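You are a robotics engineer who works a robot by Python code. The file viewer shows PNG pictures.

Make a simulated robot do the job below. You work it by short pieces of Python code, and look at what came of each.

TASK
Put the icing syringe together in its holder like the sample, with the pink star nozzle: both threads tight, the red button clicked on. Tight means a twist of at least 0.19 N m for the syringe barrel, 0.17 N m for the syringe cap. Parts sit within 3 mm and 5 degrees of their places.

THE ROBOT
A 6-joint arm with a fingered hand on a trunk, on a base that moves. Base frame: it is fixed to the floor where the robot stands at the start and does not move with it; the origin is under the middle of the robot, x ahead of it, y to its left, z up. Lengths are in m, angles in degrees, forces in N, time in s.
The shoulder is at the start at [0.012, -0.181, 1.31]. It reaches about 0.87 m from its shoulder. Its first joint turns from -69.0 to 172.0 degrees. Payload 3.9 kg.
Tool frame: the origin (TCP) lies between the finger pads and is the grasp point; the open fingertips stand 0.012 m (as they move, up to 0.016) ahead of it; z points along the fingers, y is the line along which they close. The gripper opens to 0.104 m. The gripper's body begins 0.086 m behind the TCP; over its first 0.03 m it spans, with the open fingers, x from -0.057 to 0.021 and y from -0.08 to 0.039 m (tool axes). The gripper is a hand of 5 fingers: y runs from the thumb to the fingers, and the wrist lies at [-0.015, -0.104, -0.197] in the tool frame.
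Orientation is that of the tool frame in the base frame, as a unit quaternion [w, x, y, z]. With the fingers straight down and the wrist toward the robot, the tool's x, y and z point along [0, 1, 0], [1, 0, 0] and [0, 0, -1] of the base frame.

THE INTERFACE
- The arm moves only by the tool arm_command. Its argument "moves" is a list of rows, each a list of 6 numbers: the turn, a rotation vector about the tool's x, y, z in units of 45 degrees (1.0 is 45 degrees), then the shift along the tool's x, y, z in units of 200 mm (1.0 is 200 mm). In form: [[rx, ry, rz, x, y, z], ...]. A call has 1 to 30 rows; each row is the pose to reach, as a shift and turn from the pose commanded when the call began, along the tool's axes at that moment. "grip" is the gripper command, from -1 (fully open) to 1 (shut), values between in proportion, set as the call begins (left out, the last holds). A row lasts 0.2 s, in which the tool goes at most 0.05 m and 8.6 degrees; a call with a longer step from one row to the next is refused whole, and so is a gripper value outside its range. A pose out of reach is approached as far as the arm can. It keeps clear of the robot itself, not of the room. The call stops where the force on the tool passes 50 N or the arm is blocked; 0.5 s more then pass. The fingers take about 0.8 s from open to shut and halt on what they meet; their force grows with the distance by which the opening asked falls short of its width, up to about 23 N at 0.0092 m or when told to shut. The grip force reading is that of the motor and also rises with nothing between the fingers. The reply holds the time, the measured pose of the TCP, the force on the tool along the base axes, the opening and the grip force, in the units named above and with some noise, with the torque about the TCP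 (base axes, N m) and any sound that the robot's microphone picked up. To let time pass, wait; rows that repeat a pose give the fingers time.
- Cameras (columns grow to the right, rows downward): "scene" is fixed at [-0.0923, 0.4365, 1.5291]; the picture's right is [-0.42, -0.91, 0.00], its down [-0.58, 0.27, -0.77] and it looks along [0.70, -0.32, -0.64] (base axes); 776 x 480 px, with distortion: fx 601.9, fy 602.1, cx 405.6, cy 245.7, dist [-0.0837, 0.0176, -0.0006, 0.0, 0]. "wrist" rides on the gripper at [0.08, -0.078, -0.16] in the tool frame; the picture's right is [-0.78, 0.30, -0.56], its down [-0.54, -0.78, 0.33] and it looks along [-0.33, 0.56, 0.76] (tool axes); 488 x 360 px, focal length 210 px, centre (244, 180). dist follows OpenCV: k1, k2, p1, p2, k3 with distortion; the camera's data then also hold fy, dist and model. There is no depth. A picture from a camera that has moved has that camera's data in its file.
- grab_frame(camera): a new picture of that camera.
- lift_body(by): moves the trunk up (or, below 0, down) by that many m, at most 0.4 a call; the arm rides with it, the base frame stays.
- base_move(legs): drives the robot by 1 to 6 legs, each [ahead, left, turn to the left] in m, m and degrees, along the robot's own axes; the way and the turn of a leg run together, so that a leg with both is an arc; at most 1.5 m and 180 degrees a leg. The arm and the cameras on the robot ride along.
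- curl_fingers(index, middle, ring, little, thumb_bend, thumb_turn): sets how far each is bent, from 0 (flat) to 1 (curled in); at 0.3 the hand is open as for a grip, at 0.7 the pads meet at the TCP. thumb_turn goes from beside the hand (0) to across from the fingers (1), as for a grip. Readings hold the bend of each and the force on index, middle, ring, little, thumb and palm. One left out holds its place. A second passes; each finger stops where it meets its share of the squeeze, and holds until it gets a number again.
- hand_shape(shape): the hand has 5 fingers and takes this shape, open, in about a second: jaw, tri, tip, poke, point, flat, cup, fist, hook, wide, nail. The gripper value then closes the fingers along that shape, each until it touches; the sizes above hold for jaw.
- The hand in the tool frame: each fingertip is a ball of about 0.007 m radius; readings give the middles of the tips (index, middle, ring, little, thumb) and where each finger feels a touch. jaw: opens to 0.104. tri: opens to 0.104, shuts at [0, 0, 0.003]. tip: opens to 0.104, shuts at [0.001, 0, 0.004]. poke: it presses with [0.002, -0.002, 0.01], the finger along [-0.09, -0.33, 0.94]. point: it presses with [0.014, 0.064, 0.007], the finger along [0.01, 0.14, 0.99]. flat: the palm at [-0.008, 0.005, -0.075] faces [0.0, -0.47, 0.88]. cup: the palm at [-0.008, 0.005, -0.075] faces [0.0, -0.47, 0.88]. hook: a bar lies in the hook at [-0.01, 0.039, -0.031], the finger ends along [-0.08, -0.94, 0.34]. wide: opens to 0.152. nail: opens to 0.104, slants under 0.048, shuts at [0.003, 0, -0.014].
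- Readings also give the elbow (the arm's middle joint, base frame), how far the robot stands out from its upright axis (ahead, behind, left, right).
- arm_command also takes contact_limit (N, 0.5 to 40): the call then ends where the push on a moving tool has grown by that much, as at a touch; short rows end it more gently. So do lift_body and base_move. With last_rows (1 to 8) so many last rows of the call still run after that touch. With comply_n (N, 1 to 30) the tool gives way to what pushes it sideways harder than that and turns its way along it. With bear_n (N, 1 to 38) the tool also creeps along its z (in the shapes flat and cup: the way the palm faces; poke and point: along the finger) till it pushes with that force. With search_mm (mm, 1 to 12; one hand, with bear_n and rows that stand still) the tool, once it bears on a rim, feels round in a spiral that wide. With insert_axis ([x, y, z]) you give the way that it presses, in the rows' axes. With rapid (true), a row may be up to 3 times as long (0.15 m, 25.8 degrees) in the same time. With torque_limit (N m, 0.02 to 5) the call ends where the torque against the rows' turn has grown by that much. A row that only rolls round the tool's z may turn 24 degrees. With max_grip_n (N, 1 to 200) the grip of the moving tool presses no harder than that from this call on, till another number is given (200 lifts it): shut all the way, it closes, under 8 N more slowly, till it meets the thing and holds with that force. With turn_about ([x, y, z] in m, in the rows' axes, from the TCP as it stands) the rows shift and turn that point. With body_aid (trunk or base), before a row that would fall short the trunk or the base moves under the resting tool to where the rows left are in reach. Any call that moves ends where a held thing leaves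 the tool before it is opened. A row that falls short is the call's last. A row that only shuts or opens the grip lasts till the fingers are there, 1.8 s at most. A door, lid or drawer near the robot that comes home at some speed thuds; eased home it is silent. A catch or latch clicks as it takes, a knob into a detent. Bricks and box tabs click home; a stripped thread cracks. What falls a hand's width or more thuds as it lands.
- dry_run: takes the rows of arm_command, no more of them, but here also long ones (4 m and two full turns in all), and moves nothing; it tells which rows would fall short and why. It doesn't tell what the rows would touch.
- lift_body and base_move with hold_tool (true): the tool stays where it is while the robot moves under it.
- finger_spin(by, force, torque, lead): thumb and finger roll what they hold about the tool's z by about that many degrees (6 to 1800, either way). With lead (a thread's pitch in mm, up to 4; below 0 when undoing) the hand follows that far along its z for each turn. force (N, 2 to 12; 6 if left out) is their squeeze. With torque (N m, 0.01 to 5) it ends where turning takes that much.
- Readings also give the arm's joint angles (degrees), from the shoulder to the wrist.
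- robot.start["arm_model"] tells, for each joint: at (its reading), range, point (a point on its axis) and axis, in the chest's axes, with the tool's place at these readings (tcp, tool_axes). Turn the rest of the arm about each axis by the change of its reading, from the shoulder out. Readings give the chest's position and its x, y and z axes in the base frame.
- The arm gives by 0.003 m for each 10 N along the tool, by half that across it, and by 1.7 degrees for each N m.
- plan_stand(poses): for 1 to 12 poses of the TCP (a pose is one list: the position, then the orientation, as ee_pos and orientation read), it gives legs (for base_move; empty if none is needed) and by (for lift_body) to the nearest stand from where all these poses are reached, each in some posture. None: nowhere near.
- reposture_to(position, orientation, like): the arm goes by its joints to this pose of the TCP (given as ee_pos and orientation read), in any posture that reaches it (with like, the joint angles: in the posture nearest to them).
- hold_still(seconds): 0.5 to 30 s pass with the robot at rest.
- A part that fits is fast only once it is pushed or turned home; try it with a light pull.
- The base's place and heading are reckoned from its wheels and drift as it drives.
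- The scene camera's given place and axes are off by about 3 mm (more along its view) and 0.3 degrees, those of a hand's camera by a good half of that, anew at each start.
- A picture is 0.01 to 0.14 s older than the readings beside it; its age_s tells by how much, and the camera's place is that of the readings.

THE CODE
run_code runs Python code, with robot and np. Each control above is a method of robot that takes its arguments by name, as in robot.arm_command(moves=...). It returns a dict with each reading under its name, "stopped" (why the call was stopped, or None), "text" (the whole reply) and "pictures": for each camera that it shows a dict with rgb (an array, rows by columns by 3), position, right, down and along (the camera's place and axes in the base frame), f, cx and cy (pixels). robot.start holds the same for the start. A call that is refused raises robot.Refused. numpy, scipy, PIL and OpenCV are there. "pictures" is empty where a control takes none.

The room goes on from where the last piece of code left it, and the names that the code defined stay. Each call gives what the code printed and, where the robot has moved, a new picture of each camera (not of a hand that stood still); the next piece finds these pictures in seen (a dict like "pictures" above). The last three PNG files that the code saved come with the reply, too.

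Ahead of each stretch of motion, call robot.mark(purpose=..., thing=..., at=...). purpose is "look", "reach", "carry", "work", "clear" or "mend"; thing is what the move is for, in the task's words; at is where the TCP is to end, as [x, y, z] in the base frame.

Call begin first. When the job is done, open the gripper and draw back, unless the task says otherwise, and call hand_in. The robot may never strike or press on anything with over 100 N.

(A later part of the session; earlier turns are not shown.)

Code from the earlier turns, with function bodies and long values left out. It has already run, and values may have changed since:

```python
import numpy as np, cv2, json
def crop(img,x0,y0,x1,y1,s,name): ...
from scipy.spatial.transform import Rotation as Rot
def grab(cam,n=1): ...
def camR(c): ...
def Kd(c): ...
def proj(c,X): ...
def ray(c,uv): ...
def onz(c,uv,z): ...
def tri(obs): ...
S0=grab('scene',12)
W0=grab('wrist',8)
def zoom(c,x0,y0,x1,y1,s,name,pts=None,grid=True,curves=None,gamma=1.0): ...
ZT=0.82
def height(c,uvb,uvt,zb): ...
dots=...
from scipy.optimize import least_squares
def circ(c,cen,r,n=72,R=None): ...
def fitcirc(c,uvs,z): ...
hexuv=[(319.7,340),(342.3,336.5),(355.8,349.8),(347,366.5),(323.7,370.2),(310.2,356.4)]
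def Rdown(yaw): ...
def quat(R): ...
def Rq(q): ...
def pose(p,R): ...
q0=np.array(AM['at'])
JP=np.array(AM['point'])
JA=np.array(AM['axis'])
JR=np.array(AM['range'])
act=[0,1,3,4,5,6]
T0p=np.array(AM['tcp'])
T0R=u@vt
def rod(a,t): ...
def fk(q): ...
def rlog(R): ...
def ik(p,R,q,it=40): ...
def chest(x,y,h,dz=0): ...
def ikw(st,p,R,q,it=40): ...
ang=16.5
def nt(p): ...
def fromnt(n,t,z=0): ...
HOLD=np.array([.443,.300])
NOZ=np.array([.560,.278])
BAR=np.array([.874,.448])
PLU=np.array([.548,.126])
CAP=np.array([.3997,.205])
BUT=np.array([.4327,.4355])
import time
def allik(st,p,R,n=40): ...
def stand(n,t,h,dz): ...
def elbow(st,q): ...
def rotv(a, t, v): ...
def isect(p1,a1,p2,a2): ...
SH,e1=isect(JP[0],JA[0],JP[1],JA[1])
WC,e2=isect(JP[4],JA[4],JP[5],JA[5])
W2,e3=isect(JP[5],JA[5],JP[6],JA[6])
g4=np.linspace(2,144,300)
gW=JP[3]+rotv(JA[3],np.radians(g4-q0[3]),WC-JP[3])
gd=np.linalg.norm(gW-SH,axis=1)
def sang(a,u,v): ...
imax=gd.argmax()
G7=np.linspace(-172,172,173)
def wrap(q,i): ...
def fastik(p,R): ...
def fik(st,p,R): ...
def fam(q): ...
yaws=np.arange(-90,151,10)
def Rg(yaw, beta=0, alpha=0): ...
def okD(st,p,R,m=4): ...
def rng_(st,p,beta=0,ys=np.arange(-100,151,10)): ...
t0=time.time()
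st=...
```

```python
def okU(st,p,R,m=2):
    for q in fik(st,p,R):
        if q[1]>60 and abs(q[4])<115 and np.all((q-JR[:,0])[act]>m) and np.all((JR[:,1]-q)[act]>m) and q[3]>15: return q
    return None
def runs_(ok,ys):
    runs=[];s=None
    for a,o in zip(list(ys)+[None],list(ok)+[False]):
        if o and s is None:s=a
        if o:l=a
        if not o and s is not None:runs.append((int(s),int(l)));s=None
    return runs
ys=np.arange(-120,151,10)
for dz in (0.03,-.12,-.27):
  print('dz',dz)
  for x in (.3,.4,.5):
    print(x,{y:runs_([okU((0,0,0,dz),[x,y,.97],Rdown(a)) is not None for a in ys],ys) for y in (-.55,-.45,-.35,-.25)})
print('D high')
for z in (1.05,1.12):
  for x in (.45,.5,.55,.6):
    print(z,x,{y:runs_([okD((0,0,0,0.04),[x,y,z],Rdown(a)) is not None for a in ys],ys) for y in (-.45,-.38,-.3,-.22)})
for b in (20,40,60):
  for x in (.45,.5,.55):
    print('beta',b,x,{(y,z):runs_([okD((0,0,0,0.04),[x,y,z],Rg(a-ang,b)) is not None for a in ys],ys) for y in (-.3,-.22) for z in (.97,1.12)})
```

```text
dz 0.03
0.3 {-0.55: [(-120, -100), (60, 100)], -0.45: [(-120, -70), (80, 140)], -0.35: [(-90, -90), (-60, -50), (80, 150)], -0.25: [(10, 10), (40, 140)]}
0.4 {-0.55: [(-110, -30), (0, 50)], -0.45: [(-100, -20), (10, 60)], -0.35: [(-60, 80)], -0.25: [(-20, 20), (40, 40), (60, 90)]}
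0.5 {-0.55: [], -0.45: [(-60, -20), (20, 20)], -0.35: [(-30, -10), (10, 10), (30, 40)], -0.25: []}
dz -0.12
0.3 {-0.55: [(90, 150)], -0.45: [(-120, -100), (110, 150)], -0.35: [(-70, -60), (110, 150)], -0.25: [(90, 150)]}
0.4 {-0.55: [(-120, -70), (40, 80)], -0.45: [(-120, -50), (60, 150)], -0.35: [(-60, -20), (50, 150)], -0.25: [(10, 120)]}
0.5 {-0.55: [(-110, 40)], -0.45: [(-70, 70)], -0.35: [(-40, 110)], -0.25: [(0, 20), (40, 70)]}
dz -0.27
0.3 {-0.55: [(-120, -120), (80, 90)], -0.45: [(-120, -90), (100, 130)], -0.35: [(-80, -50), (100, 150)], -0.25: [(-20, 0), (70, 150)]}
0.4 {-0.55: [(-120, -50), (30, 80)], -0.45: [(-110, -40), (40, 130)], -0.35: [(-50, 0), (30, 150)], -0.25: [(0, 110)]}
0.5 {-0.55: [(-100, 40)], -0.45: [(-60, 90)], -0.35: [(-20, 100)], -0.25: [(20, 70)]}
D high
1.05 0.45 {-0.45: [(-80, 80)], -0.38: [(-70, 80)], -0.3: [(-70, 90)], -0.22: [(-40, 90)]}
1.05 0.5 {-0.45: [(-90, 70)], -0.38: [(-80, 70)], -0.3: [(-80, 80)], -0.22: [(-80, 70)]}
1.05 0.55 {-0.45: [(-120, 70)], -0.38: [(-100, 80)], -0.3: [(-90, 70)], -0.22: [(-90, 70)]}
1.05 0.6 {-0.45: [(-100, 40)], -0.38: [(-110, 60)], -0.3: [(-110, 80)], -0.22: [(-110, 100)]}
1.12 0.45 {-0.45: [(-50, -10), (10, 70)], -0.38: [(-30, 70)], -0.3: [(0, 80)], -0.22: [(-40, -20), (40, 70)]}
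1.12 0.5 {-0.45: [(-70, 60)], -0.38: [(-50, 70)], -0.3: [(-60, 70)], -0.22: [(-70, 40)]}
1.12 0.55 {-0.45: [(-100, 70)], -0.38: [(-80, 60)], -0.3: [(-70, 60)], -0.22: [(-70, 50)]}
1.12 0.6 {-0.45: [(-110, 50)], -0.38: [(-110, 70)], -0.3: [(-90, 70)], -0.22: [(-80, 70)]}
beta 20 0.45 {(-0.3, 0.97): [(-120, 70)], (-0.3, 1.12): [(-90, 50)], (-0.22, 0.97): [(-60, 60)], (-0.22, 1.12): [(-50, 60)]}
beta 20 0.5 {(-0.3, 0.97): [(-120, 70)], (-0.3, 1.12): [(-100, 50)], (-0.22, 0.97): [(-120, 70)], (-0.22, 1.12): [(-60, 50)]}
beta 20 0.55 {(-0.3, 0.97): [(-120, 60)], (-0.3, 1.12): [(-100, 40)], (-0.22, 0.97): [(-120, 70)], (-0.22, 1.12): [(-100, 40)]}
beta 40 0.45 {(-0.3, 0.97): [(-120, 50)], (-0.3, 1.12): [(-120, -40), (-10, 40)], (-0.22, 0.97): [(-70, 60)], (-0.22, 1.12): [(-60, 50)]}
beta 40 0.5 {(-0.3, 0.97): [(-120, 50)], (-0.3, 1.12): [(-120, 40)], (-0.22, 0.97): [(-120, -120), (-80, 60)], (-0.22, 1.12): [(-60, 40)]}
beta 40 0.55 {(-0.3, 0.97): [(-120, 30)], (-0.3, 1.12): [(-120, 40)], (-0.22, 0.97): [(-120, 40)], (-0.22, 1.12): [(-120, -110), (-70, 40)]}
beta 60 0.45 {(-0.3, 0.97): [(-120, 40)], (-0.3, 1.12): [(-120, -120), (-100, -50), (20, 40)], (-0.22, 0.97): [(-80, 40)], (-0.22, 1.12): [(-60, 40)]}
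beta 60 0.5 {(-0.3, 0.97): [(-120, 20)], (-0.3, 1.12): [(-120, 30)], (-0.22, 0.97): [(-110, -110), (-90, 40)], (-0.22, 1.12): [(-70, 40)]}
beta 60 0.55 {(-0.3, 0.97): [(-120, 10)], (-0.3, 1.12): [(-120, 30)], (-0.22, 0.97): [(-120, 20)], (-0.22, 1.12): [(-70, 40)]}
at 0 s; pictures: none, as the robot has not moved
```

```python
def torobot(st,p,R):
    Rz=Rot.from_euler('z',st[2],degrees=True).as_matrix()
    return Rz.T@(np.array(p)-np.array([st[0],st[1],st[3]])),Rz.T@R
def elbR(st,q): return (chest(0,0,0,st[3])[0]+fk(q)[2][2]).round(3)
for S in [(.10,.2,35),(.11,.16,30),(.08,.2,45),(.11,.22,25)]:
    print('stand',S)
    st=stand(*S,0)
    for nm,p in [('noz',[*NOZ,.872]),('noz hi',[*NOZ,1.03]),('h',[*HOLD,.893]),('h hi',[*HOLD,.95])]:
        for yaw in (-16.5,15,45):
            q=okD(st,p,Rg(yaw))
            r=robot.plan_stand(poses=[pose(*torobot(st,p,Rg(yaw)))])
            print('  ',nm,yaw,None if q is None else (q[act].round().astype(int).tolist(),elbR(st,q)),r['legs'],r['by'])
    for dz in (0,-.1,-.15):
        st=stand(*S,dz);print('    bar',dz,{b:rng_(st,[*BAR,.90],b,np.arange(-100,1,10)) for b in (20,30,45,60)})
```

```text
stand (0.1, 0.2, 35)
   noz -16.5 ([-8, 16, 114, -15, -83, 56], array([-0.003, -0.273,  0.993])) [] 0.0
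   noz 15 ([-17, 32, 119, 9, -67, 38], array([-0.041, -0.358,  1.037])) [] 0.0
   noz 45 ([-22, 50, 117, 36, -50, 14], array([-0.04 , -0.434,  1.104])) [] 0.0
   noz hi -16.5 None [] 0.0
   noz hi 15 None [[0.0, -0.075, 0.0]] 0.0
   noz hi 45 None [[-0.075, 0.0, 0.0]] 0.0
   h -16.5 ([-14, -13, 125, -38, -82, 40], array([-0.037, -0.107,  0.992])) [[0.0, 0.075, 0.0]] 0.0
   h 15 ([-21, 1, 133, -11, -77, 20], array([-0.075, -0.19 ,  0.992])) [] 0.0
   h 45 ([-26, 26, 135, 18, -68, 10], array([-0.091, -0.327,  1.033])) [] 0.0
   h hi -16.5 ([-9, -16, 132, -41, -91, 32], array([-0.004, -0.093,  0.992])) [[0.0, 0.075, 0.0]] 0.0
   h hi 15 None [] 0.0
   h hi 45 None [] 0.0
    bar 0 {20: [], 30: [], 45: [], 60: []}
    bar -0.1 {20: [], 30: [(-50, -20)], 45: [(-70, -20)], 60: [(-70, -20)]}
    bar -0.15 {20: [(-30, -20)], 30: [(-60, -10)], 45: [(-70, -10)], 60: [(-80, -10)]}
stand (0.11, 0.16, 30)
   noz -16.5 ([0, -1, 108, -27, -81, 44], array([ 0.042, -0.178,  0.981])) [] -0.1
   noz 15 ([-5, 11, 115, -1, -74, 20], array([ 0.013, -0.246,  0.986])) [] 0.0
   noz 45 ([-7, 26, 116, 29, -69, -4], array([ 0.009, -0.326,  1.014])) [] 0.0
   noz hi -16.5 ([16, -1, 124, -28, -109, 30], array([ 0.131, -0.177,  1.002])) [] 0.0
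   noz hi 15 ([9, 18, 133, 7, -105, 22], array([ 0.092, -0.283,  1.006])) [] 0.0
   noz hi 45 ([1, 47, 133, 45, -83, 18], array([ 0.047, -0.425,  1.089])) [] 0.0
   h -16.5 None [] 0.0
   h 15 ([-13, -19, 128, -21, -75, 2], array([-0.028, -0.074,  1.   ])) [] -0.1
   h 45 ([-13, -1, 132, 9, -82, -14], array([-0.033, -0.178,  0.983])) [] -0.1
   h hi -16.5 None [] 0.0
   h hi 15 None [[0.0, 0.075, 0.0]] 0.0
   h hi 45 ([-8, -1, 139, 8, -95, -12], array([-0.002, -0.176,  0.98 ])) [] 0.0
    bar 0 {20: [], 30: [], 45: [], 60: []}
    bar -0.1 {20: [], 30: [], 45: [(-60, -20)], 60: [(-70, -20)]}
    bar -0.15 {20: [], 30: [(-40, -20)], 45: [(-70, -10)], 60: [(-70, -10)]}
stand (0.08, 0.2, 45)
   noz -16.5 ([-22, 37, 118, -2, -83, 80], array([-0.057, -0.381,  1.057])) [] 0.0
   noz 15 ([-43, 65, 118, 5, -50, 84], array([-0.059, -0.482,  1.193])) [] 0.0
   noz 45 None [[0.0, -0.075, 0.0]] 0.0
   noz hi -16.5 None [[0.0, -0.075, 0.0]] 0.0
   noz hi 15 None [[0.0, 0.0, -15.0]] 0.0
   noz hi 45 None [[0.0, 0.0, -15.0]] 0.0
   h -16.5 ([-21, 5, 129, -28, -90, 60], array([-0.074, -0.209,  0.993])) [] 0.0
   h 15 ([-33, 25, 135, -7, -74, 50], array([-0.125, -0.321,  1.044])) [] 0.0
   h 45 None [[-0.075, 0.0, 0.0]] 0.0
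   h hi -16.5 ([-15, 6, 137, -28, -102, 54], array([-0.045, -0.215,  0.987])) [] 0.0
   h hi 15 None [] 0.0
   h hi 45 None [[0.0, -0.075, 0.0]] 0.0
    bar 0 {20: [], 30: [], 45: [], 60: []}
    bar -0.1 {20: [(-30, -20)], 30: [(-60, -10)], 45: [(-70, -10)], 60: [(-80, -20)]}
    bar -0.15 {20: [(-40, -10)], 30: [(-60, -10)], 45: [(-80, -10)], 60: [(-90, -10)]}
stand (0.11, 0.22, 25)
   noz -16.5 ([-2, 5, 110, -20, -80, 42], array([ 0.033, -0.209,  0.982])) [] 0.0
   noz 15 ([-7, 18, 115, 8, -72, 18], array([ 0.006, -0.285,  0.997])) [] 0.0
   noz 45 ([-7, 32, 114, 38, -66, -8], array([ 0.009, -0.359,  1.032])) [] 0.0
   noz hi -16.5 ([14, 7, 126, -18, -110, 30], array([ 0.122, -0.22 ,  1.001])) [] 0.0
   noz hi 15 ([5, 31, 134, 20, -99, 28], array([ 0.067, -0.352,  1.032])) [] 0.0
   noz hi 45 ([-4, 62, 131, 54, -69, 18], array([ 0.031, -0.472,  1.154])) [] 0.0
   h -16.5 None [[-0.075, 0.075, 0.0]] 0.0
   h 15 ([-15, -9, 131, -12, -78, 4], array([-0.045, -0.131,  0.989])) [] -0.1
   h 45 ([-16, 12, 133, 19, -79, -10], array([-0.049, -0.251,  0.994])) [] 0.0
   h hi -16.5 None [[0.0, 0.075, 0.0]] 0.0
   h hi 15 ([-9, -11, 138, -13, -90, 0], array([-0.01 , -0.12 ,  0.986])) [] 0.0
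   h hi 45 None [] 0.0
    bar 0 {20: [], 30: [], 45: [], 60: []}
    bar -0.1 {20: [], 30: [], 45: [(-60, -20)], 60: [(-70, -30)]}
    bar -0.15 {20: [], 30: [(-40, -30)], 45: [(-70, -20)], 60: [(-80, -20)]}
at 0 s; pictures: scene, wrist
```

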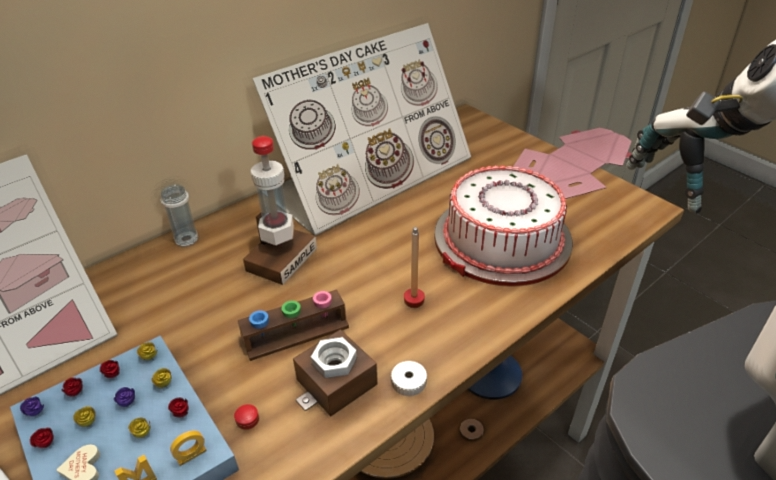

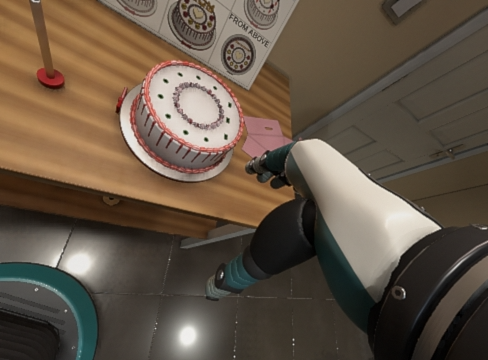

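```python
ST=stand(-.06,.19,29,0);print(ST)
for yaw in (-16.5,0,15,30):
  for nm,p in [('pre',[.50,.28,1.03]),('noz',[*NOZ,.872]),('h',[*HOLD,.893])]:
    q=okD(ST,p,Rg(yaw));r=robot.plan_stand(poses=[pose(*torobot(ST,p,Rg(yaw)))])
    print(yaw,nm,None if q is None else (q[act].round().astype(int).tolist(),elbR(ST,q)),r['legs'],r['by'])
qa=q0;qb=okD(ST,[.50,.28,1.03],Rg(0))
c,C=chest(*ST)
for s in np.linspace(0,1,11):
    p,R,pts,_=fk(qa+(qb-qa)*s);p=c+C@p
    print(round(s,1),nt(p).round(3),p[2].round(3),(C@R)[:,2].round(2),'elb',nt(c+C@pts[2]).round(2),(c+C@pts[2])[2].round(2))
```

```text
(np.float64(-0.11149209958583689), np.float64(0.16513482894272133), 45.5, 0)
-16.5 pre ([28, 11, 102, -15, -101, 36], array([ 0.191, -0.243,  1.038])) [] 0.0
-16.5 noz ([24, 13, 74, -13, -71, 44], array([ 0.174, -0.256,  1.031])) [] -0.1
-16.5 h ([13, 0, 97, -25, -82, 42], array([ 0.117, -0.182,  0.996])) [] 0.0
0 pre ([25, 17, 107, 0, -98, 26], array([ 0.174, -0.277,  1.037])) [] 0.0
0 noz ([22, 17, 78, -1, -67, 28], array([ 0.158, -0.278,  1.029])) [] -0.1
0 h ([10, 5, 101, -13, -79, 28], array([ 0.101, -0.208,  0.993])) [] 0.0
15 pre ([23, 24, 109, 15, -95, 18], array([ 0.158, -0.314,  1.044])) [] 0.0
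15 noz ([21, 21, 80, 13, -64, 12], array([ 0.151, -0.299,  1.034])) [] -0.1
15 h ([9, 10, 104, 0, -77, 16], array([ 0.092, -0.238,  0.994])) [] 0.0
30 pre ([22, 30, 109, 30, -91, 8], array([ 0.147, -0.348,  1.058])) [] 0.0
30 noz ([22, 25, 79, 27, -64, -6], array([ 0.152, -0.319,  1.044])) [] -0.1
30 h ([8, 16, 105, 14, -75, 4], array([ 0.087, -0.271,  1.001])) [] 0.0
0.0 [0.368 0.221] 1.069 [ 0. -0. -1.] elb [ 0.29 -0.03] 1.51
0.1 [0.443 0.206] 1.123 [ 0.18  0.13 -0.97] elb [ 0.28 -0.11] 1.49
0.2 [0.504 0.169] 1.172 [ 0.35  0.2  -0.91] elb [ 0.26 -0.17] 1.45
0.3 [0.55  0.117] 1.208 [ 0.49  0.21 -0.85] elb [ 0.24 -0.21] 1.39
0.4 [0.58  0.061] 1.223 [ 0.57  0.16 -0.81] elb [ 0.23 -0.23] 1.33
0.5 [0.597 0.011] 1.214 [ 0.59  0.09 -0.8 ] elb [ 0.22 -0.24] 1.26
0.6 [ 0.603 -0.022] 1.185 [ 0.55  0.03 -0.84] elb [ 0.21 -0.22] 1.19
0.7 [ 0.602 -0.028] 1.142 [ 0.45 -0.01 -0.89] elb [ 0.21 -0.18] 1.13
0.8 [ 0.595 -0.004] 1.095 [ 0.31 -0.02 -0.95] elb [ 0.22 -0.12] 1.08
0.9 [0.581 0.049] 1.054 [ 0.16 -0.01 -0.99] elb [ 0.22 -0.05] 1.05
1.0 [0.559 0.126] 1.03 [ 0. -0. -1.] elb [0.22 0.03] 1.04
at 0 s; pictures: scene, wrist
```

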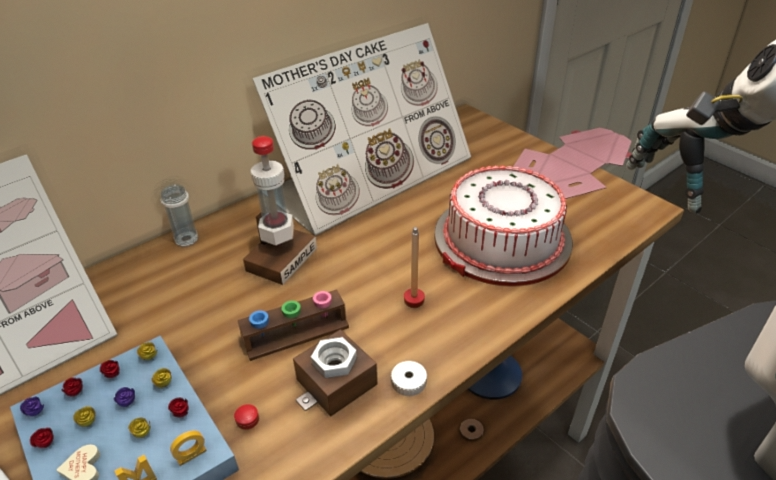

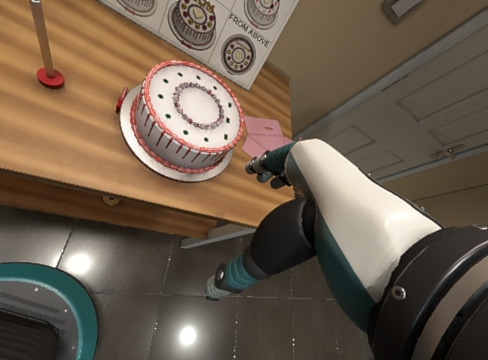

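```python
LAST={}
def show(r,full=False):
    global LAST
    LAST=r
    keys=['time_s','stopped','ee_pos','orientation','force','wrist_torque','opening','grasp_force','finger forces','joint angles','robot x, y, heading','trunk travel left (down, up)']
    if full: print(r['text'])
    else: print({k:r.get(k) for k in keys})
robot.mark(purpose='reach',thing='pink star nozzle',at=[0.56,0.278,0.872])
r=robot.base_move(legs=[[-0.040,0.200,45.5]]);show(r,True)
```

```text
time_s: 2.7
ee_pos: [0.2856, 0.3239, 1.0656]
orientation: [-0.002, 0.368, 0.93, 0.0]
force: [-0.7, 0.0, -0.3]
wrist_torque: [-0.02, 0.01, 0.0]
opening: 0.1035
grasp_force: 0.1
shape: jaw
bend: [0.3, 0.3, 0.3, 0.3, 0.3, 0.97]
finger forces: [0.0, 0.0, 0.0, 0.0, 0.0, 0.0]
fingertips: [[0.0059, 0.0581, 0.0029], [-0.0112, 0.0594, 0.0043], [-0.0285, 0.0581, -0.0003], [-0.0429, 0.057, -0.0194], [0.0, -0.0596, 0.0019]]
joint angles: [-36.5, 145.3, 0.0, 143.8, 13.9, -41.3, 135.8]
elbow: [0.2906, 0.0592, 1.5114]
trunk travel left (down, up): [-0.412, 0.045]
robot x, y, heading: [-0.1141, 0.1675, 46.8]
stands out: [0.465, 0.322, 0.286, 0.45]
chest position: [-0.1309, 0.1428, 1.3092]
chest axes: [[0.6825, 0.7309, -0.0069], [-0.7309, 0.6825, 0.0036], [0.0074, 0.0026, 1.0]]
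at 3 s; pictures: scene, wrist
```

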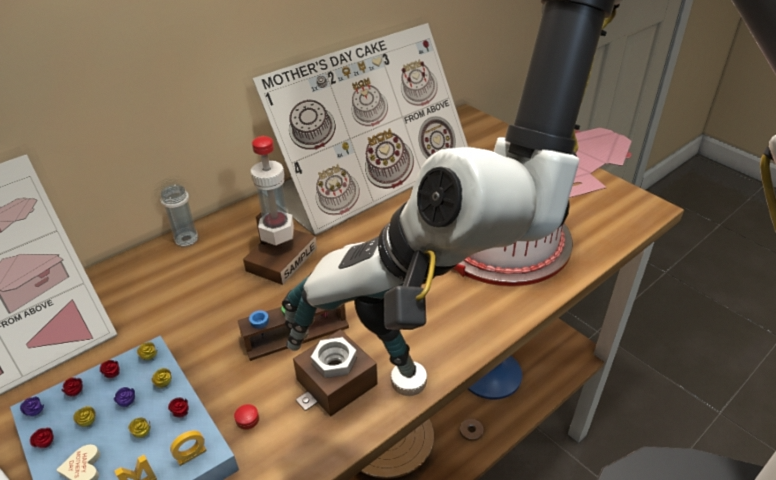

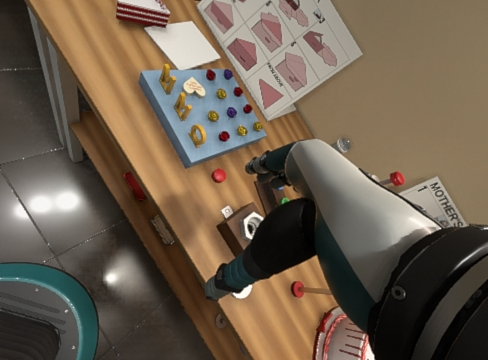

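```python
W1=grab('wrist',8);S1=grab('scene',4)
def cyl(c,xy,z0,z1,r): return [circ(c,[*xy,z0],r),circ(c,[*xy,z1],r)]
def world(c):
    return cyl(c,BUT,.82,.834,.016)+cyl(c,PLU,.82,.83,.017)+cyl(c,CAP,.82,.836,.026)+[circ(c,[*HOLD,.8835],.0215)]+cyl(c,BAR,.82,.927,.022)+[circ(c,[*NOZ,.878],.0145)]
zoom(W1,190,120,420,310,5,'a.png',curves=world(W1))
print({k:v for k,v in S1.items() if k not in('rgb','avg')})
zoom(S1,260,130,620,400,3,'b.png')
```

```text
{'position': array([-0.0923,  0.4365,  1.5291]), 'right': array([-0.4185, -0.9082,  0.    ]), 'down': array([-0.581 ,  0.2677, -0.7686]), 'along': array([ 0.698 , -0.3217, -0.6397]), 'f': 601.9, 'cx': 405.6, 'cy': 245.7, 'fy': 602.1, 'dist': array([-0.0837,  0.0176, -0.0006,  0.    ,  0.    ]), 'model': 'radial', 'age_s': 0.086}
at 3 s; pictures: a.png, b.png
```

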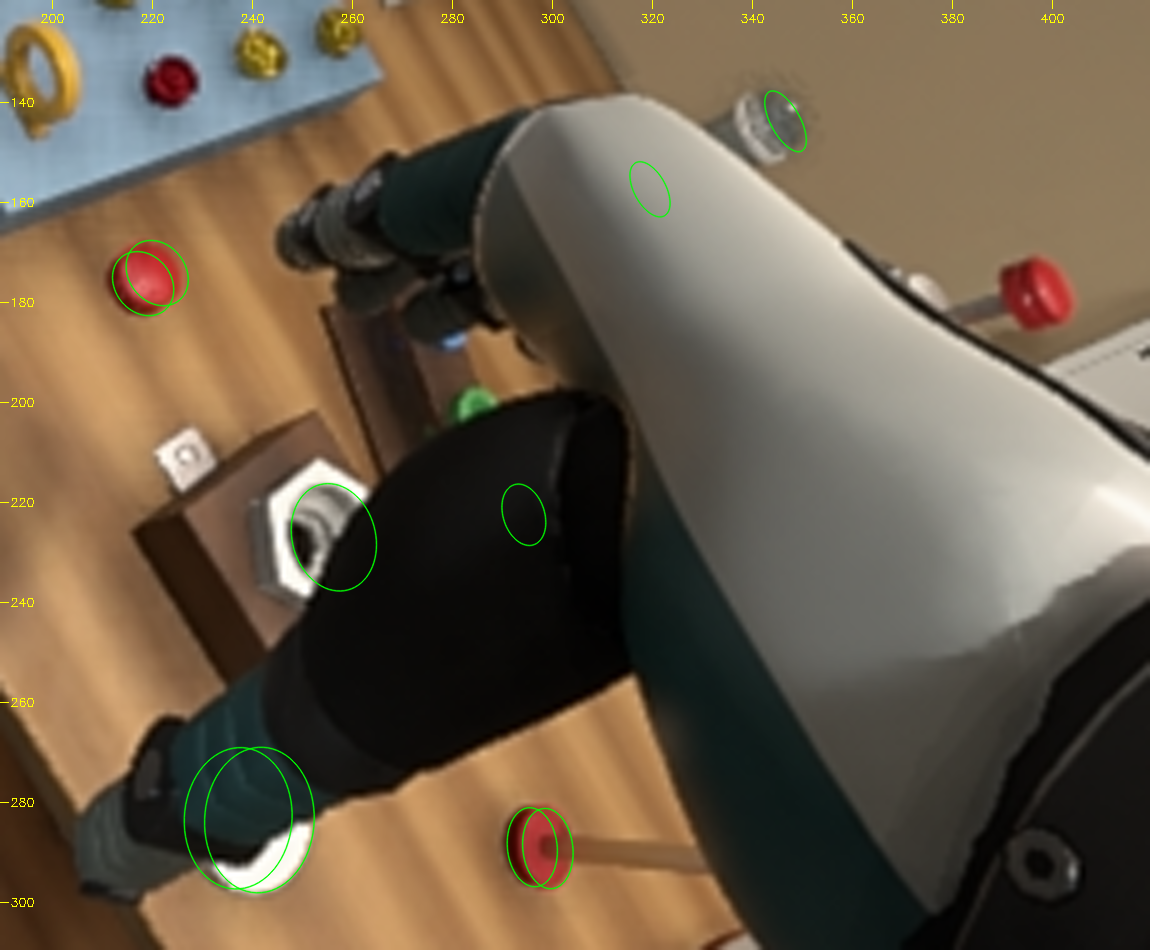

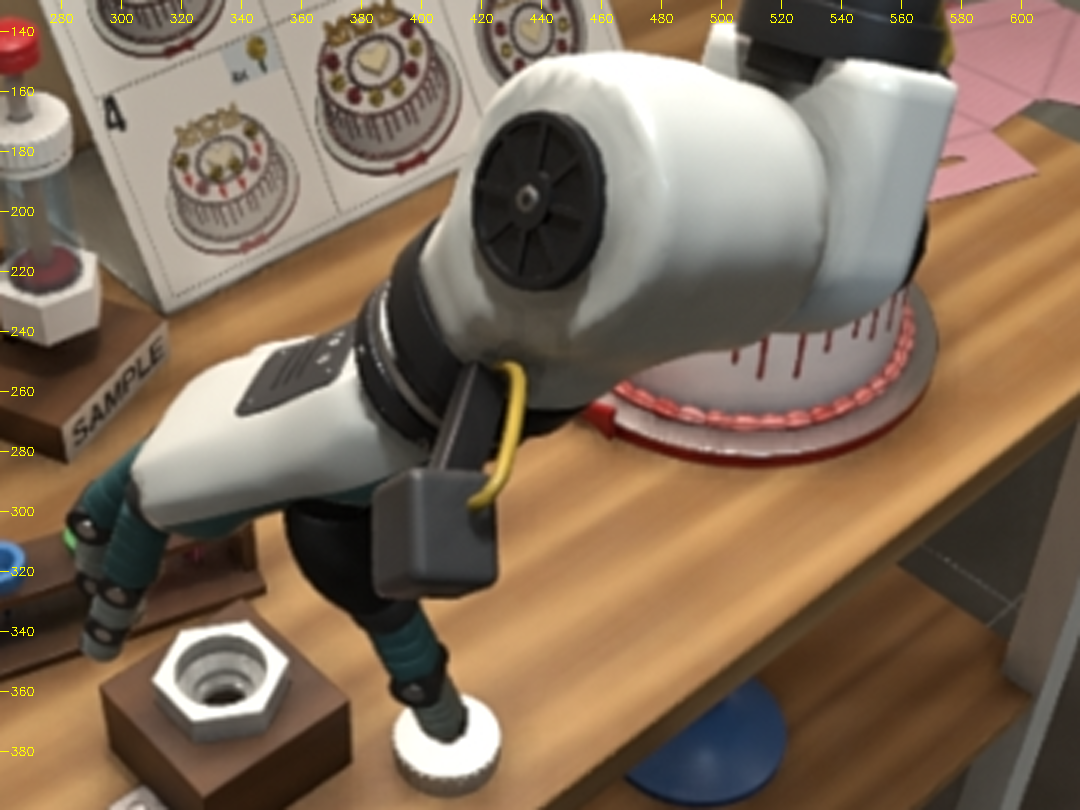

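```python
def curst(r=None):
    r=r or LAST
    x,y,h=r['robot x, y, heading'];return (x,y,h,r['chest position'][2]-1.3106)
ST=curst()
Pn=np.array([.54,.28,.985]);Rn=Rg(0)
qb=okD(ST,Pn,Rn);print(qb)
robot.mark(purpose='reach',thing='pink star nozzle',at=[0.56,0.278,0.872])
r=robot.hand_shape(shape='tri');print(r['fingertips'],r['bend'])
r=robot.reposture_to(position=Pn.tolist(),orientation=[float(x) for x in quat(Rn)],like=[float(x) for x in qb]);show(r,True)
```

```text
[ 23.5779  21.7752   0.      96.8134   3.8214 -87.4419  28.    ]
[[0.0082, 0.0579, 0.0032], [-0.0091, 0.0597, 0.0037], [-0.0254, -0.007, -0.051], [-0.0366, -0.0095, -0.0559], [0.0, -0.0596, 0.0019]] [0.31, 0.3, 0.93, 0.92, 0.3, 0.97]
time_s: 9.6
ee_pos: [0.5392, 0.2806, 0.9857]
orientation: [0.001, 0.599, 0.801, 0.001]
force: [-0.9, 0.9, 0.0]
wrist_torque: [-0.01, -0.03, 0.01]
opening: 0.102
grasp_force: 0.0
shape: tri
bend: [0.31, 0.3, 0.95, 0.96, 0.3, 0.97]
finger forces: [0.0, 0.1, 0.0, 0.1, 0.0, 0.0]
fingertips: [[0.0082, 0.0579, 0.0032], [-0.0091, 0.0597, 0.0037], [-0.025, -0.0065, -0.055], [-0.0367, -0.0083, -0.0621], [0.0001, -0.0595, 0.0023]]
joint angles: [24.0, 21.2, 0.0, 96.8, 3.0, -87.7, 28.5]
elbow: [0.2136, 0.0785, 1.0367]
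trunk travel left (down, up): [-0.412, 0.045]
robot x, y, heading: [-0.1141, 0.1675, 46.7]
stands out: [0.596, 0.322, 0.286, 0.467]
chest position: [-0.131, 0.1434, 1.3083]
chest axes: [[0.6827, 0.7306, -0.0074], [-0.7306, 0.6828, 0.0029], [0.0072, 0.0034, 1.0]]
at 10 s; pictures: scene, wrist
```

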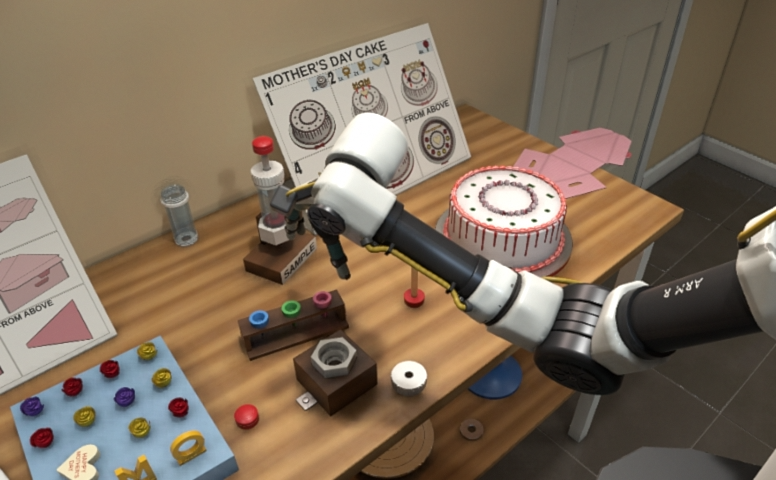

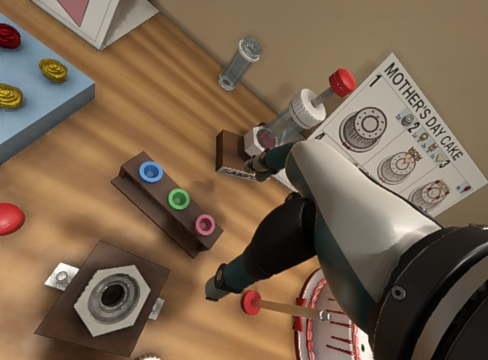

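```python
W2_=grab('wrist',10)
print({k:v for k,v in W2_.items() if k not in('rgb','avg')})
zoom(W2_,130,150,240,260,9,'a.png',curves=world(W2_),gamma=.8)
zoom(W2_,30,230,180,360,7,'b.png',curves=world(W2_),gamma=.8)
zoom(W2_,200,20,370,190,6,'c.png',curves=world(W2_),gamma=.8)
```

```text
{'position': array([0.4426, 0.3337, 1.1456]), 'right': array([ 0.5008, -0.6635,  0.5558]), 'down': array([-0.5948, -0.7304, -0.3358]), 'along': array([ 0.6287, -0.1625, -0.7605]), 'f': 209.9, 'cx': 244.0, 'cy': 180.0, 'age_s': 0.102}
at 10 s; pictures: a.png, b.png, c.png
```

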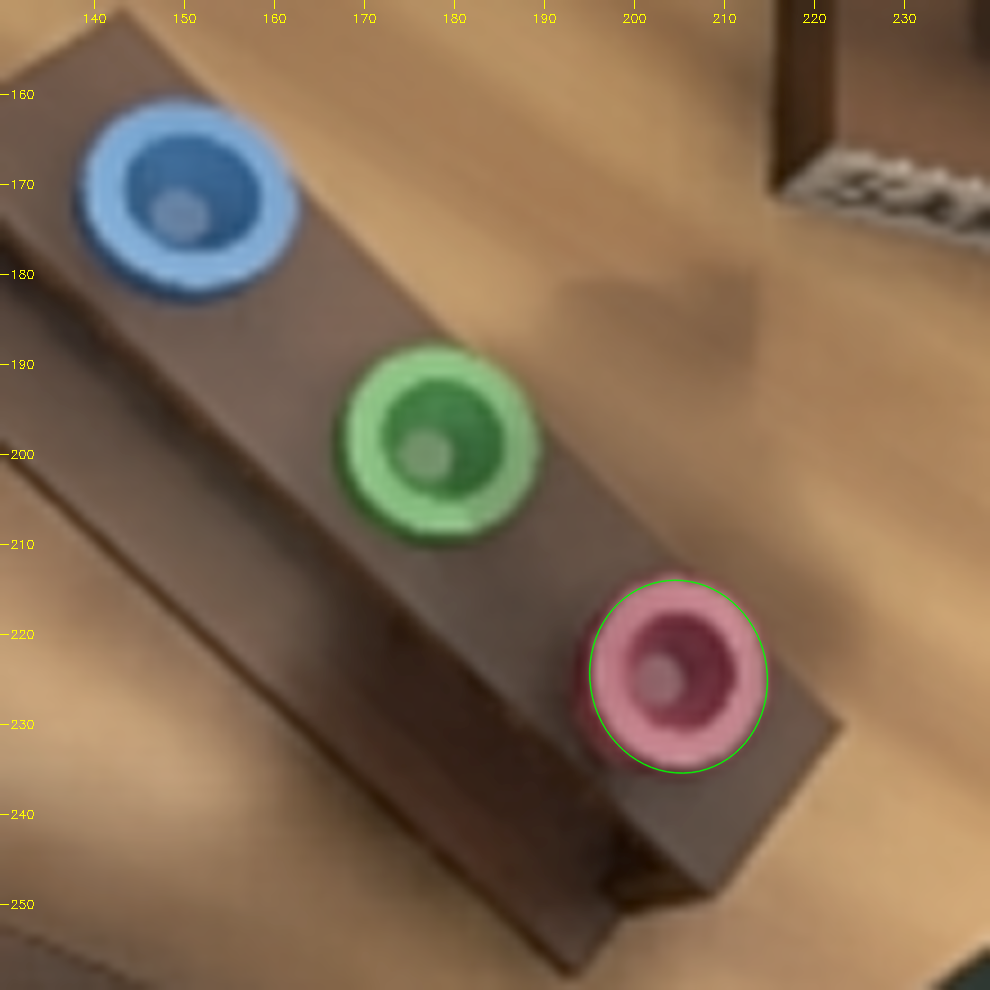

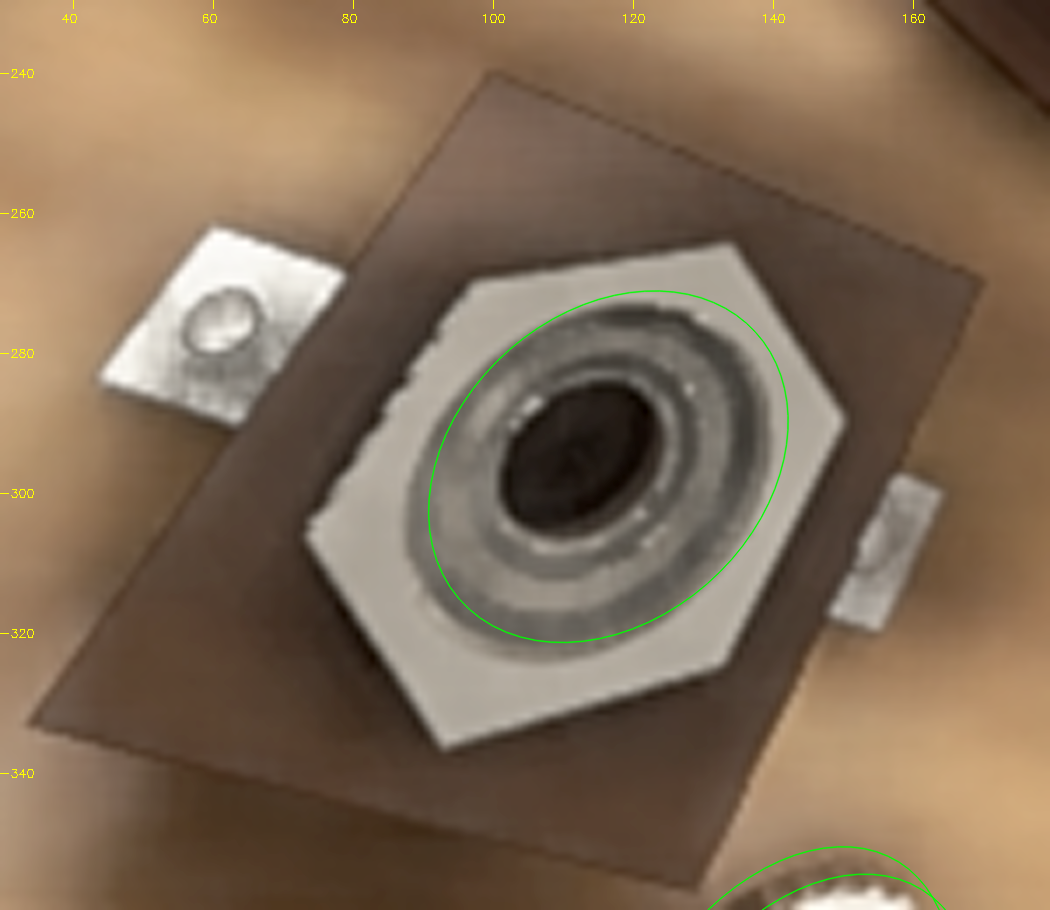

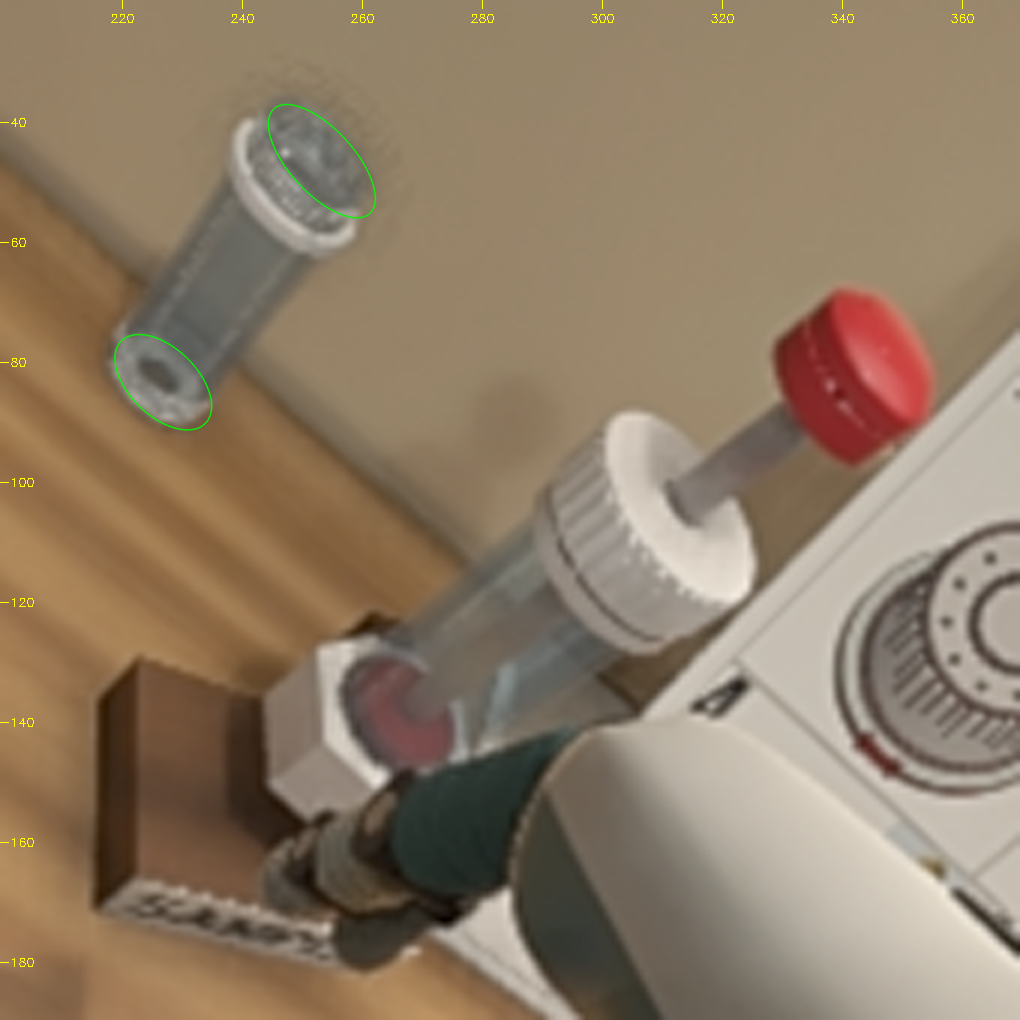

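```python
# bundle adjustment: views = name -> (cam dict, kind, stand index)
VIEWS={'S':(S0,'scene',None),'W0':(W0,'wrist',0),'W1':(W1,'wrist',1),'W2':(W2_,'wrist',1)}
OBS=[]
def ob(name,**kw):
    for v,uv in kw.items(): OBS.append((name,v,uv))
for i,(a,b) in enumerate(dots): ob('dot%d'%i,S=a,W0=b)
ob('pist',S=(413.8,295.3),W0=(50.0,76.3),W1=(298.8,289.0))
ob('hFL',S=(327.3,395.5),W2=(33.5,332.8));ob('hFR',S=(376.3,363),W2=(129,357));ob('hBR',S=(340.3,329),W2=(170.3,269.7));ob('hBL',S=(292.7,358.7),W2=(100,239.5),W1=(252.5,201.7))
ob('hFLb',S=(330.3,416),W1=(216,226))
whex=[(97,269.7),(134.2,264),(150.6,289.5),(132.8,324.5),(92.8,336.7),(73,306.3)]
for i,u in enumerate(hexuv):
    p=proj(W2_,onz(S0,u,.8835))[0];j=np.argmin([np.linalg.norm(p-w) for w in whex]);ob('hex%d'%i,S=u,W2=whex[j])
ob('noz',S=(321.8,297.2),W2=(205.2,224.1));ob('green',S=(290.7,306.8),W2=(178.7,198.4));ob('blue',S=(258.3,316.7),W2=(151,171))
ob('rk1',S=(336.3,289),W2=(223.3,230.2));ob('rk2',S=(344,304),W2=(208.7,249));ob('rk3',S=(237.5,320),W2=(143.3,150.5))
ob('tab1',S=(295.3,399.5),W2=(43.7,283.8),W1=(220.5,210));ob('tab2',S=(305,410.3),W1=(225.6,218.3))
ob('barhole',S=(186,237.7),W2=(226,81.8))
ob('sampcap',S=(266.3,168.3),W2=(314,103.3));ob('sampc1',S=(243,258.7),W2=(223,129.7));ob('sampc2',S=(282.3,284),W2=(215.3,171))
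ob('button',S=(245.4,413.7),W1=(220.3,174.3))
OBS=[o for o in OBS if o[0]!='tab2']
def adj(c,dp,dr):
    c=dict(c);Rm=Rot.from_rotvec(dr).as_matrix()
    c['position']=np.array(c['position'])+dp
    for k in('right','down','along'):c[k]=Rm@np.array(c[k])
    return c
def wadj(c,m):
    C=camR(c).T
    return adj(c,C@m[:3],C@m[3:6])
def sadj(c,o):   # planar shift about the holder
    Rm=Rot.from_rotvec([0,0,o[2]]).as_matrix();c0=np.array([*HOLD,0]);p=np.array(c['position'])
    return adj(c,Rm@(p-c0)+c0-p+np.array([o[0],o[1],0]),np.array([0,0,o[2]]))
def bundle(cur,verbose=True,extra=None):
    names=sorted({o[0] for o in OBS});wv=[k for k,v in VIEWS.items() if v[1]=='wrist'];sts=sorted({v[2] for v in VIEWS.values() if v[1]=='wrist'}|{0})
    X0=[]
    for n in names:
        X0.append(tri([(VIEWS[v][0],uv) for nn,v,uv in OBS if nn==n])[0])
    ns=max(sts)+1
    def cams(x):
        m=x[:6];s=x[6:12];od=x[12:12+3*ns].reshape(ns,3);pv=x[12+3*ns:12+3*ns+6*len(wv)].reshape(-1,6)
        od=np.cumsum(od,0);od=od-od[cur]
        C={}
        for k,(c,kind,si) in VIEWS.items():
            if kind=='scene':C[k]=sadj(adj(c,s[:3],s[3:]),od[0])
            else:
                e=pv[wv.index(k)];C[k]=sadj(adj(wadj(c,m),e[:3],e[3:]),od[si])
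        return C
    nc=12+3*ns+6*len(wv)
    sig=np.r_[[.0015]*3,[np.radians(.17)]*3,[.003]*3,[np.radians(.3)]*3,[.003,.003,np.radians(.3)]*ns,([.0003]*3+[np.radians(.07)]*3)*len(wv)]
    byv={k:([names.index(o[0]) for o in OBS if o[1]==k],np.array([o[2] for o in OBS if o[1]==k])) for k in VIEWS}
    def f(x):
        C=cams(x);X=x[nc:].reshape(-1,3)
        rr=[((proj(C[k],X[i])-uv)/.3).ravel() for k,(i,uv) in byv.items() if len(i)]
        return np.r_[np.concatenate(rr),x[:nc]/sig]
    s=least_squares(f,np.r_[np.zeros(nc),np.ravel(X0)],loss='soft_l1',x_scale=1e-3)
    C=cams(s.x);X=dict(zip(names,s.x[nc:].reshape(-1,3)))
    cov=np.linalg.inv(s.jac.T@s.jac);sd=np.sqrt(np.diag(cov))
    if verbose:
        print('mount mm',s.x[:3]*1e3,'deg',np.degrees(s.x[3:6]),'sd',sd[:3]*1e3,np.degrees(sd[3:6]))
        print('scene mm',s.x[6:9]*1e3,'deg',np.degrees(s.x[9:12]),'odo',s.x[12:12+3*ns].reshape(-1,3)*[1e3,1e3,57.3])
        print('big res',[(n,v,(proj(C[v],X[n])[0]-uv).round(1)) for n,v,uv in OBS if np.abs(proj(C[v],X[n])[0]-uv).max()>.6])
    return C,X,s.x[:6],dict(zip(names,sd[nc:].reshape(-1,3)))
C,X,MNT,SD=bundle(1)
for k in X:
    if not k.startswith('dot'):print(k,X[k],SD[k]*1e3)
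print('hex',np.mean([X['hex%d'%i] for i in range(6)],0))
```

```text
mount mm [ 0.208  -0.2819  0.4515] deg [-0.061   0.0354  0.0111] sd [1.36   1.3572 1.4485] [0.1271 0.1403 0.1299]
scene mm [-1.8839 -0.8968  0.5082] deg [-0.0635 -0.0108  0.1478] odo [[-0.     -0.      0.    ]
 [ 1.0049 -0.3244 -0.0834]]
big res [('tab1', 'S', array([8.5, 0.2])), ('tab1', 'W1', array([ 5.4, -1.8]))]
barhole [0.8691 0.4493 0.8242] [5.2811 2.3928 4.2682]
blue [0.5611 0.3777 0.8747] [1.8402 1.6743 2.5685]
button [0.4323 0.4356 0.8309] [3.1994 1.8079 4.846 ]
green [0.5614 0.3275 0.8746] [1.8864 1.5745 2.7423]
hBL [0.4694 0.3525 0.866 ] [1.5223 1.5578 2.3248]
hBR [0.4931 0.2723 0.8682] [1.529  1.4573 2.5336]
hFL [0.3885 0.3283 0.8674] [1.4461 1.4731 2.2551]
hFLb [0.3942 0.3272 0.8122] [3.4376 1.6929 6.0149]
hFR [0.4126 0.2479 0.8676] [1.3985 1.3841 2.36  ]
hex0 [0.4715 0.3097 0.8838] [1.4744 1.4618 2.3821]
hex1 [0.4641 0.2785 0.8843] [1.4433 1.4222 2.3922]
hex2 [0.4336 0.2695 0.8838] [1.4007 1.395  2.3281]
hex3 [0.4105 0.291  0.8844] [1.4019 1.4059 2.2718]
hex4 [0.4177 0.322  0.884 ] [1.4236 1.453  2.249 ]
hex5 [0.4479 0.3314 0.8844] [1.4503 1.4824 2.2929]
noz [0.5628 0.277  0.8734] [1.9034 1.5354 2.8442]
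pist [0.5477 0.1262 0.8298] [2.8432 1.9817 2.7936]
rk1 [0.5804 0.2478 0.8641] [2.0358 1.5823 2.9771]
rk2 [0.5456 0.2477 0.8621] [1.7614 1.522  2.7726]
rk3 [0.5791 0.4076 0.8631] [1.9378 1.7829 2.5848]
sampc1 [0.7379 0.3656 0.8453] [4.6613 1.9169 4.5704]
sampc2 [0.6736 0.3167 0.8215] [3.4744 1.7885 4.059 ]
sampcap [0.7342 0.2998 1.0154] [5.3716 1.8314 3.1501]
tab1 [0.4133 0.3562 0.8423] [1.4977 1.5802 2.4171]
hex [0.4409 0.3003 0.8841]
at 10 s; pictures: none, as the robot has not moved
```

```python
OBS=[o for o in OBS if o[0] not in('tab1','hFLb')]
c=C['W2']
print('flange',fitcirc(c,[(195.3,224),(214.8,225),(204.5,213.4),(205.5,234.8),(198,216.3),(212,232)],.8735))
print('bore',fitcirc(c,[(87.3,303),(108,324.2),(139.3,290),(121,272.7),(98,282),(130,313.5)],.884))
print('recess',fitcirc(c,[(96.5,298),(108,312.3),(129.3,292),(116,280)],.873))
print('hole',fitcirc(c,[(100.6,297),(110,306.6),(124,293),(115,284)],.866))
def cur():
    return np.array(LAST['ee_pos'],float),Rq(LAST['orientation'])
def g_of(w): return float(np.clip(1-w/0.052,-1,1))
def path(wps,vmax=.04,amax=7.0,start=None,ease=True,nmin=2):
    """rows through waypoints [(p,R),...] with rounded corners and eased ends"""
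    p0,R0=start or cur()
    Ps=[p0]+[np.array(w[0],float) for w in wps];Rs=[R0]+[w[1] for w in wps]
    L=[max(np.linalg.norm(Ps[i+1]-Ps[i])/vmax,np.degrees(Rot.from_matrix(Rs[i].T@Rs[i+1]).magnitude())/amax,1e-3) for i in range(len(wps))]
    cum=np.r_[0,np.cumsum(L)];tot=cum[-1]
    n=max(nmin,int(np.ceil(tot+(1.5 if ease and tot>1.5 else 0))))
    w=np.ones(n)
    if ease and n>=4: w[0]=.55;w[-1]=.3;w[-2]=.7
    s=np.cumsum(w)/w.sum()*tot
    out=[]
    for x in s:
        i=min(np.searchsorted(cum,x-1e-9)-1,len(wps)-1);i=max(i,0);u=np.clip((x-cum[i])/L[i],0,1)
        out.append((Ps[i]+u*(Ps[i+1]-Ps[i]),Rs[i]@Rot.from_rotvec(u*Rot.from_matrix(Rs[i].T@Rs[i+1]).as_rotvec()).as_matrix()))
    return out
def torows(poses,start=None):
    p0,R0=start or cur()
    return [[float(x) for x in np.r_[Rot.from_matrix(R0.T@R).as_rotvec()/np.radians(45),R0.T@(p-p0)/.2]] for p,R in poses]
def go(wps,vmax=.04,amax=7.0,dry=False,hold=0,**kw):
    ps=path(wps,vmax,amax);rows=torows(ps+[ps[-1]]*hold)
    if dry:
        r=robot.dry_run(moves=rows);print(len(rows),r['text']);return r
    r=robot.arm_command(moves=rows,**kw);show(r);return r
NOZ=np.array([.5628,.277]);HOLD=np.array([.4409,.3003])
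robot.mark(purpose='reach',thing='pink star nozzle',at=[0.5628,0.277,0.872])
r=go([([*NOZ,.905],Rg(0))],vmax=.03,grip=g_of(.048))
print(r['fingertips'])
```

```text
flange (array([0.5631, 0.277 , 0.8735]), np.float64(0.014713339513715127), np.float64(0.00012047706551646456))
bore (array([0.4407, 0.3004, 0.884 ]), np.float64(0.02165396730043411), np.float64(0.00022692253979089694))
recess (array([0.4408, 0.3012, 0.873 ]), np.float64(0.014176273027714063), np.float64(9.211805040323755e-05))
hole (array([0.4407, 0.3015, 0.866 ]), np.float64(0.010258829823890037), np.float64(1.6576545607188686e-05))
{'time_s': 11.1, 'stopped': None, 'ee_pos': [0.5648, 0.2772, 0.9055], 'orientation': [-0.001, 0.599, 0.801, -0.001], 'force': [-0.4, 0.5, 0.1], 'wrist_torque': [0.0, 0.0, 0.01], 'opening': 0.047, 'grasp_force': 0.0, 'finger forces': [0.1, 0.0, 0.1, 0.0, 0.0, 0.1], 'joint angles': [22.5, 20.3, 0.0, 82.9, 2.2, -72.7, 28.3], 'robot x, y, heading': [-0.1141, 0.1674, 46.7], 'trunk travel left (down, up)': [-0.412, 0.045]}
[[0.0101, 0.0316, 0.0041], [-0.008, 0.0311, 0.0039], [-0.025, -0.0065, -0.055], [-0.0363, -0.0076, -0.0622], [0.0001, -0.0315, 0.0032]]
at 11 s; pictures: scene, wrist
```

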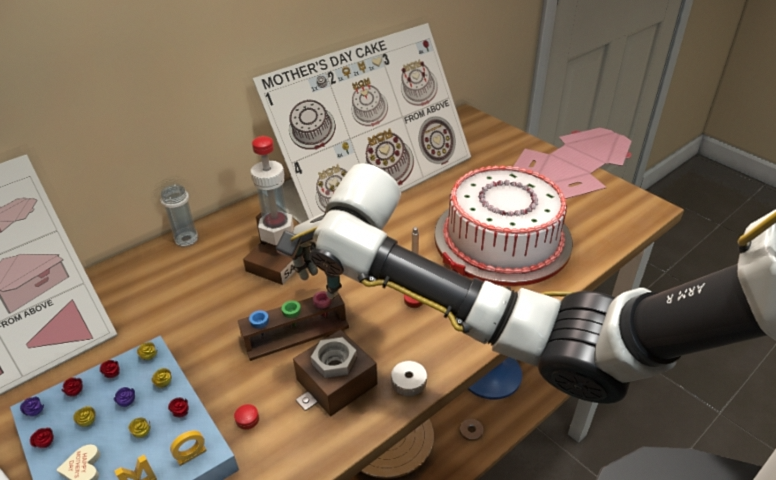

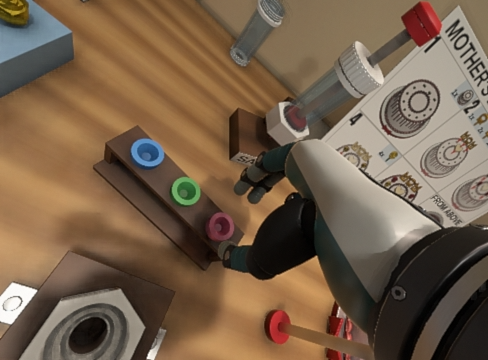

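```python
r=robot.grab_frame(camera='wrist');print(r.keys());print(r['text'])
ps=[];
for i in range(6):
    p=robot.grab_frame(camera='wrist')['pictures']['wrist'];print(p['position'],p['along'],p['right'])
W3=grab('wrist',8)
def world(c):
    return cyl(c,BUT,.82,.834,.016)+cyl(c,PLU,.82,.83,.017)+cyl(c,CAP,.82,.836,.026)+[circ(c,[*HOLD,.884],.0216)]+cyl(c,BAR,.82,.927,.022)+[circ(c,[*NOZ,.8735],.0147)]
zoom(W3,120,130,290,280,6,'a.png',curves=world(W3),gamma=.7)
zoom(W3,0,240,200,360,6,'b.png',curves=world(W3),gamma=.8)
zoom(W3,210,0,460,170,5,'c.png',curves=world(W3),gamma=.8)
```

```text
dict_keys(['stopped', 'text', 'taken', 'pictures'])
taken
[0.4685 0.3312 1.0662] [ 0.6245 -0.1623 -0.764 ] [ 0.5065 -0.6605  0.5543]
[0.4685 0.3312 1.0662] [ 0.6245 -0.1623 -0.764 ] [ 0.5065 -0.6605  0.5543]
[0.4685 0.3312 1.0662] [ 0.6245 -0.1623 -0.764 ] [ 0.5065 -0.6605  0.5543]
[0.4685 0.3312 1.0662] [ 0.6245 -0.1623 -0.764 ] [ 0.5065 -0.6605  0.5543]
[0.4685 0.3312 1.0662] [ 0.6245 -0.1623 -0.764 ] [ 0.5065 -0.6605  0.5543]
[0.4685 0.3312 1.0662] [ 0.6245 -0.1623 -0.764 ] [ 0.5065 -0.6605  0.5543]
at 11 s; pictures: a.png, b.png, c.png
```

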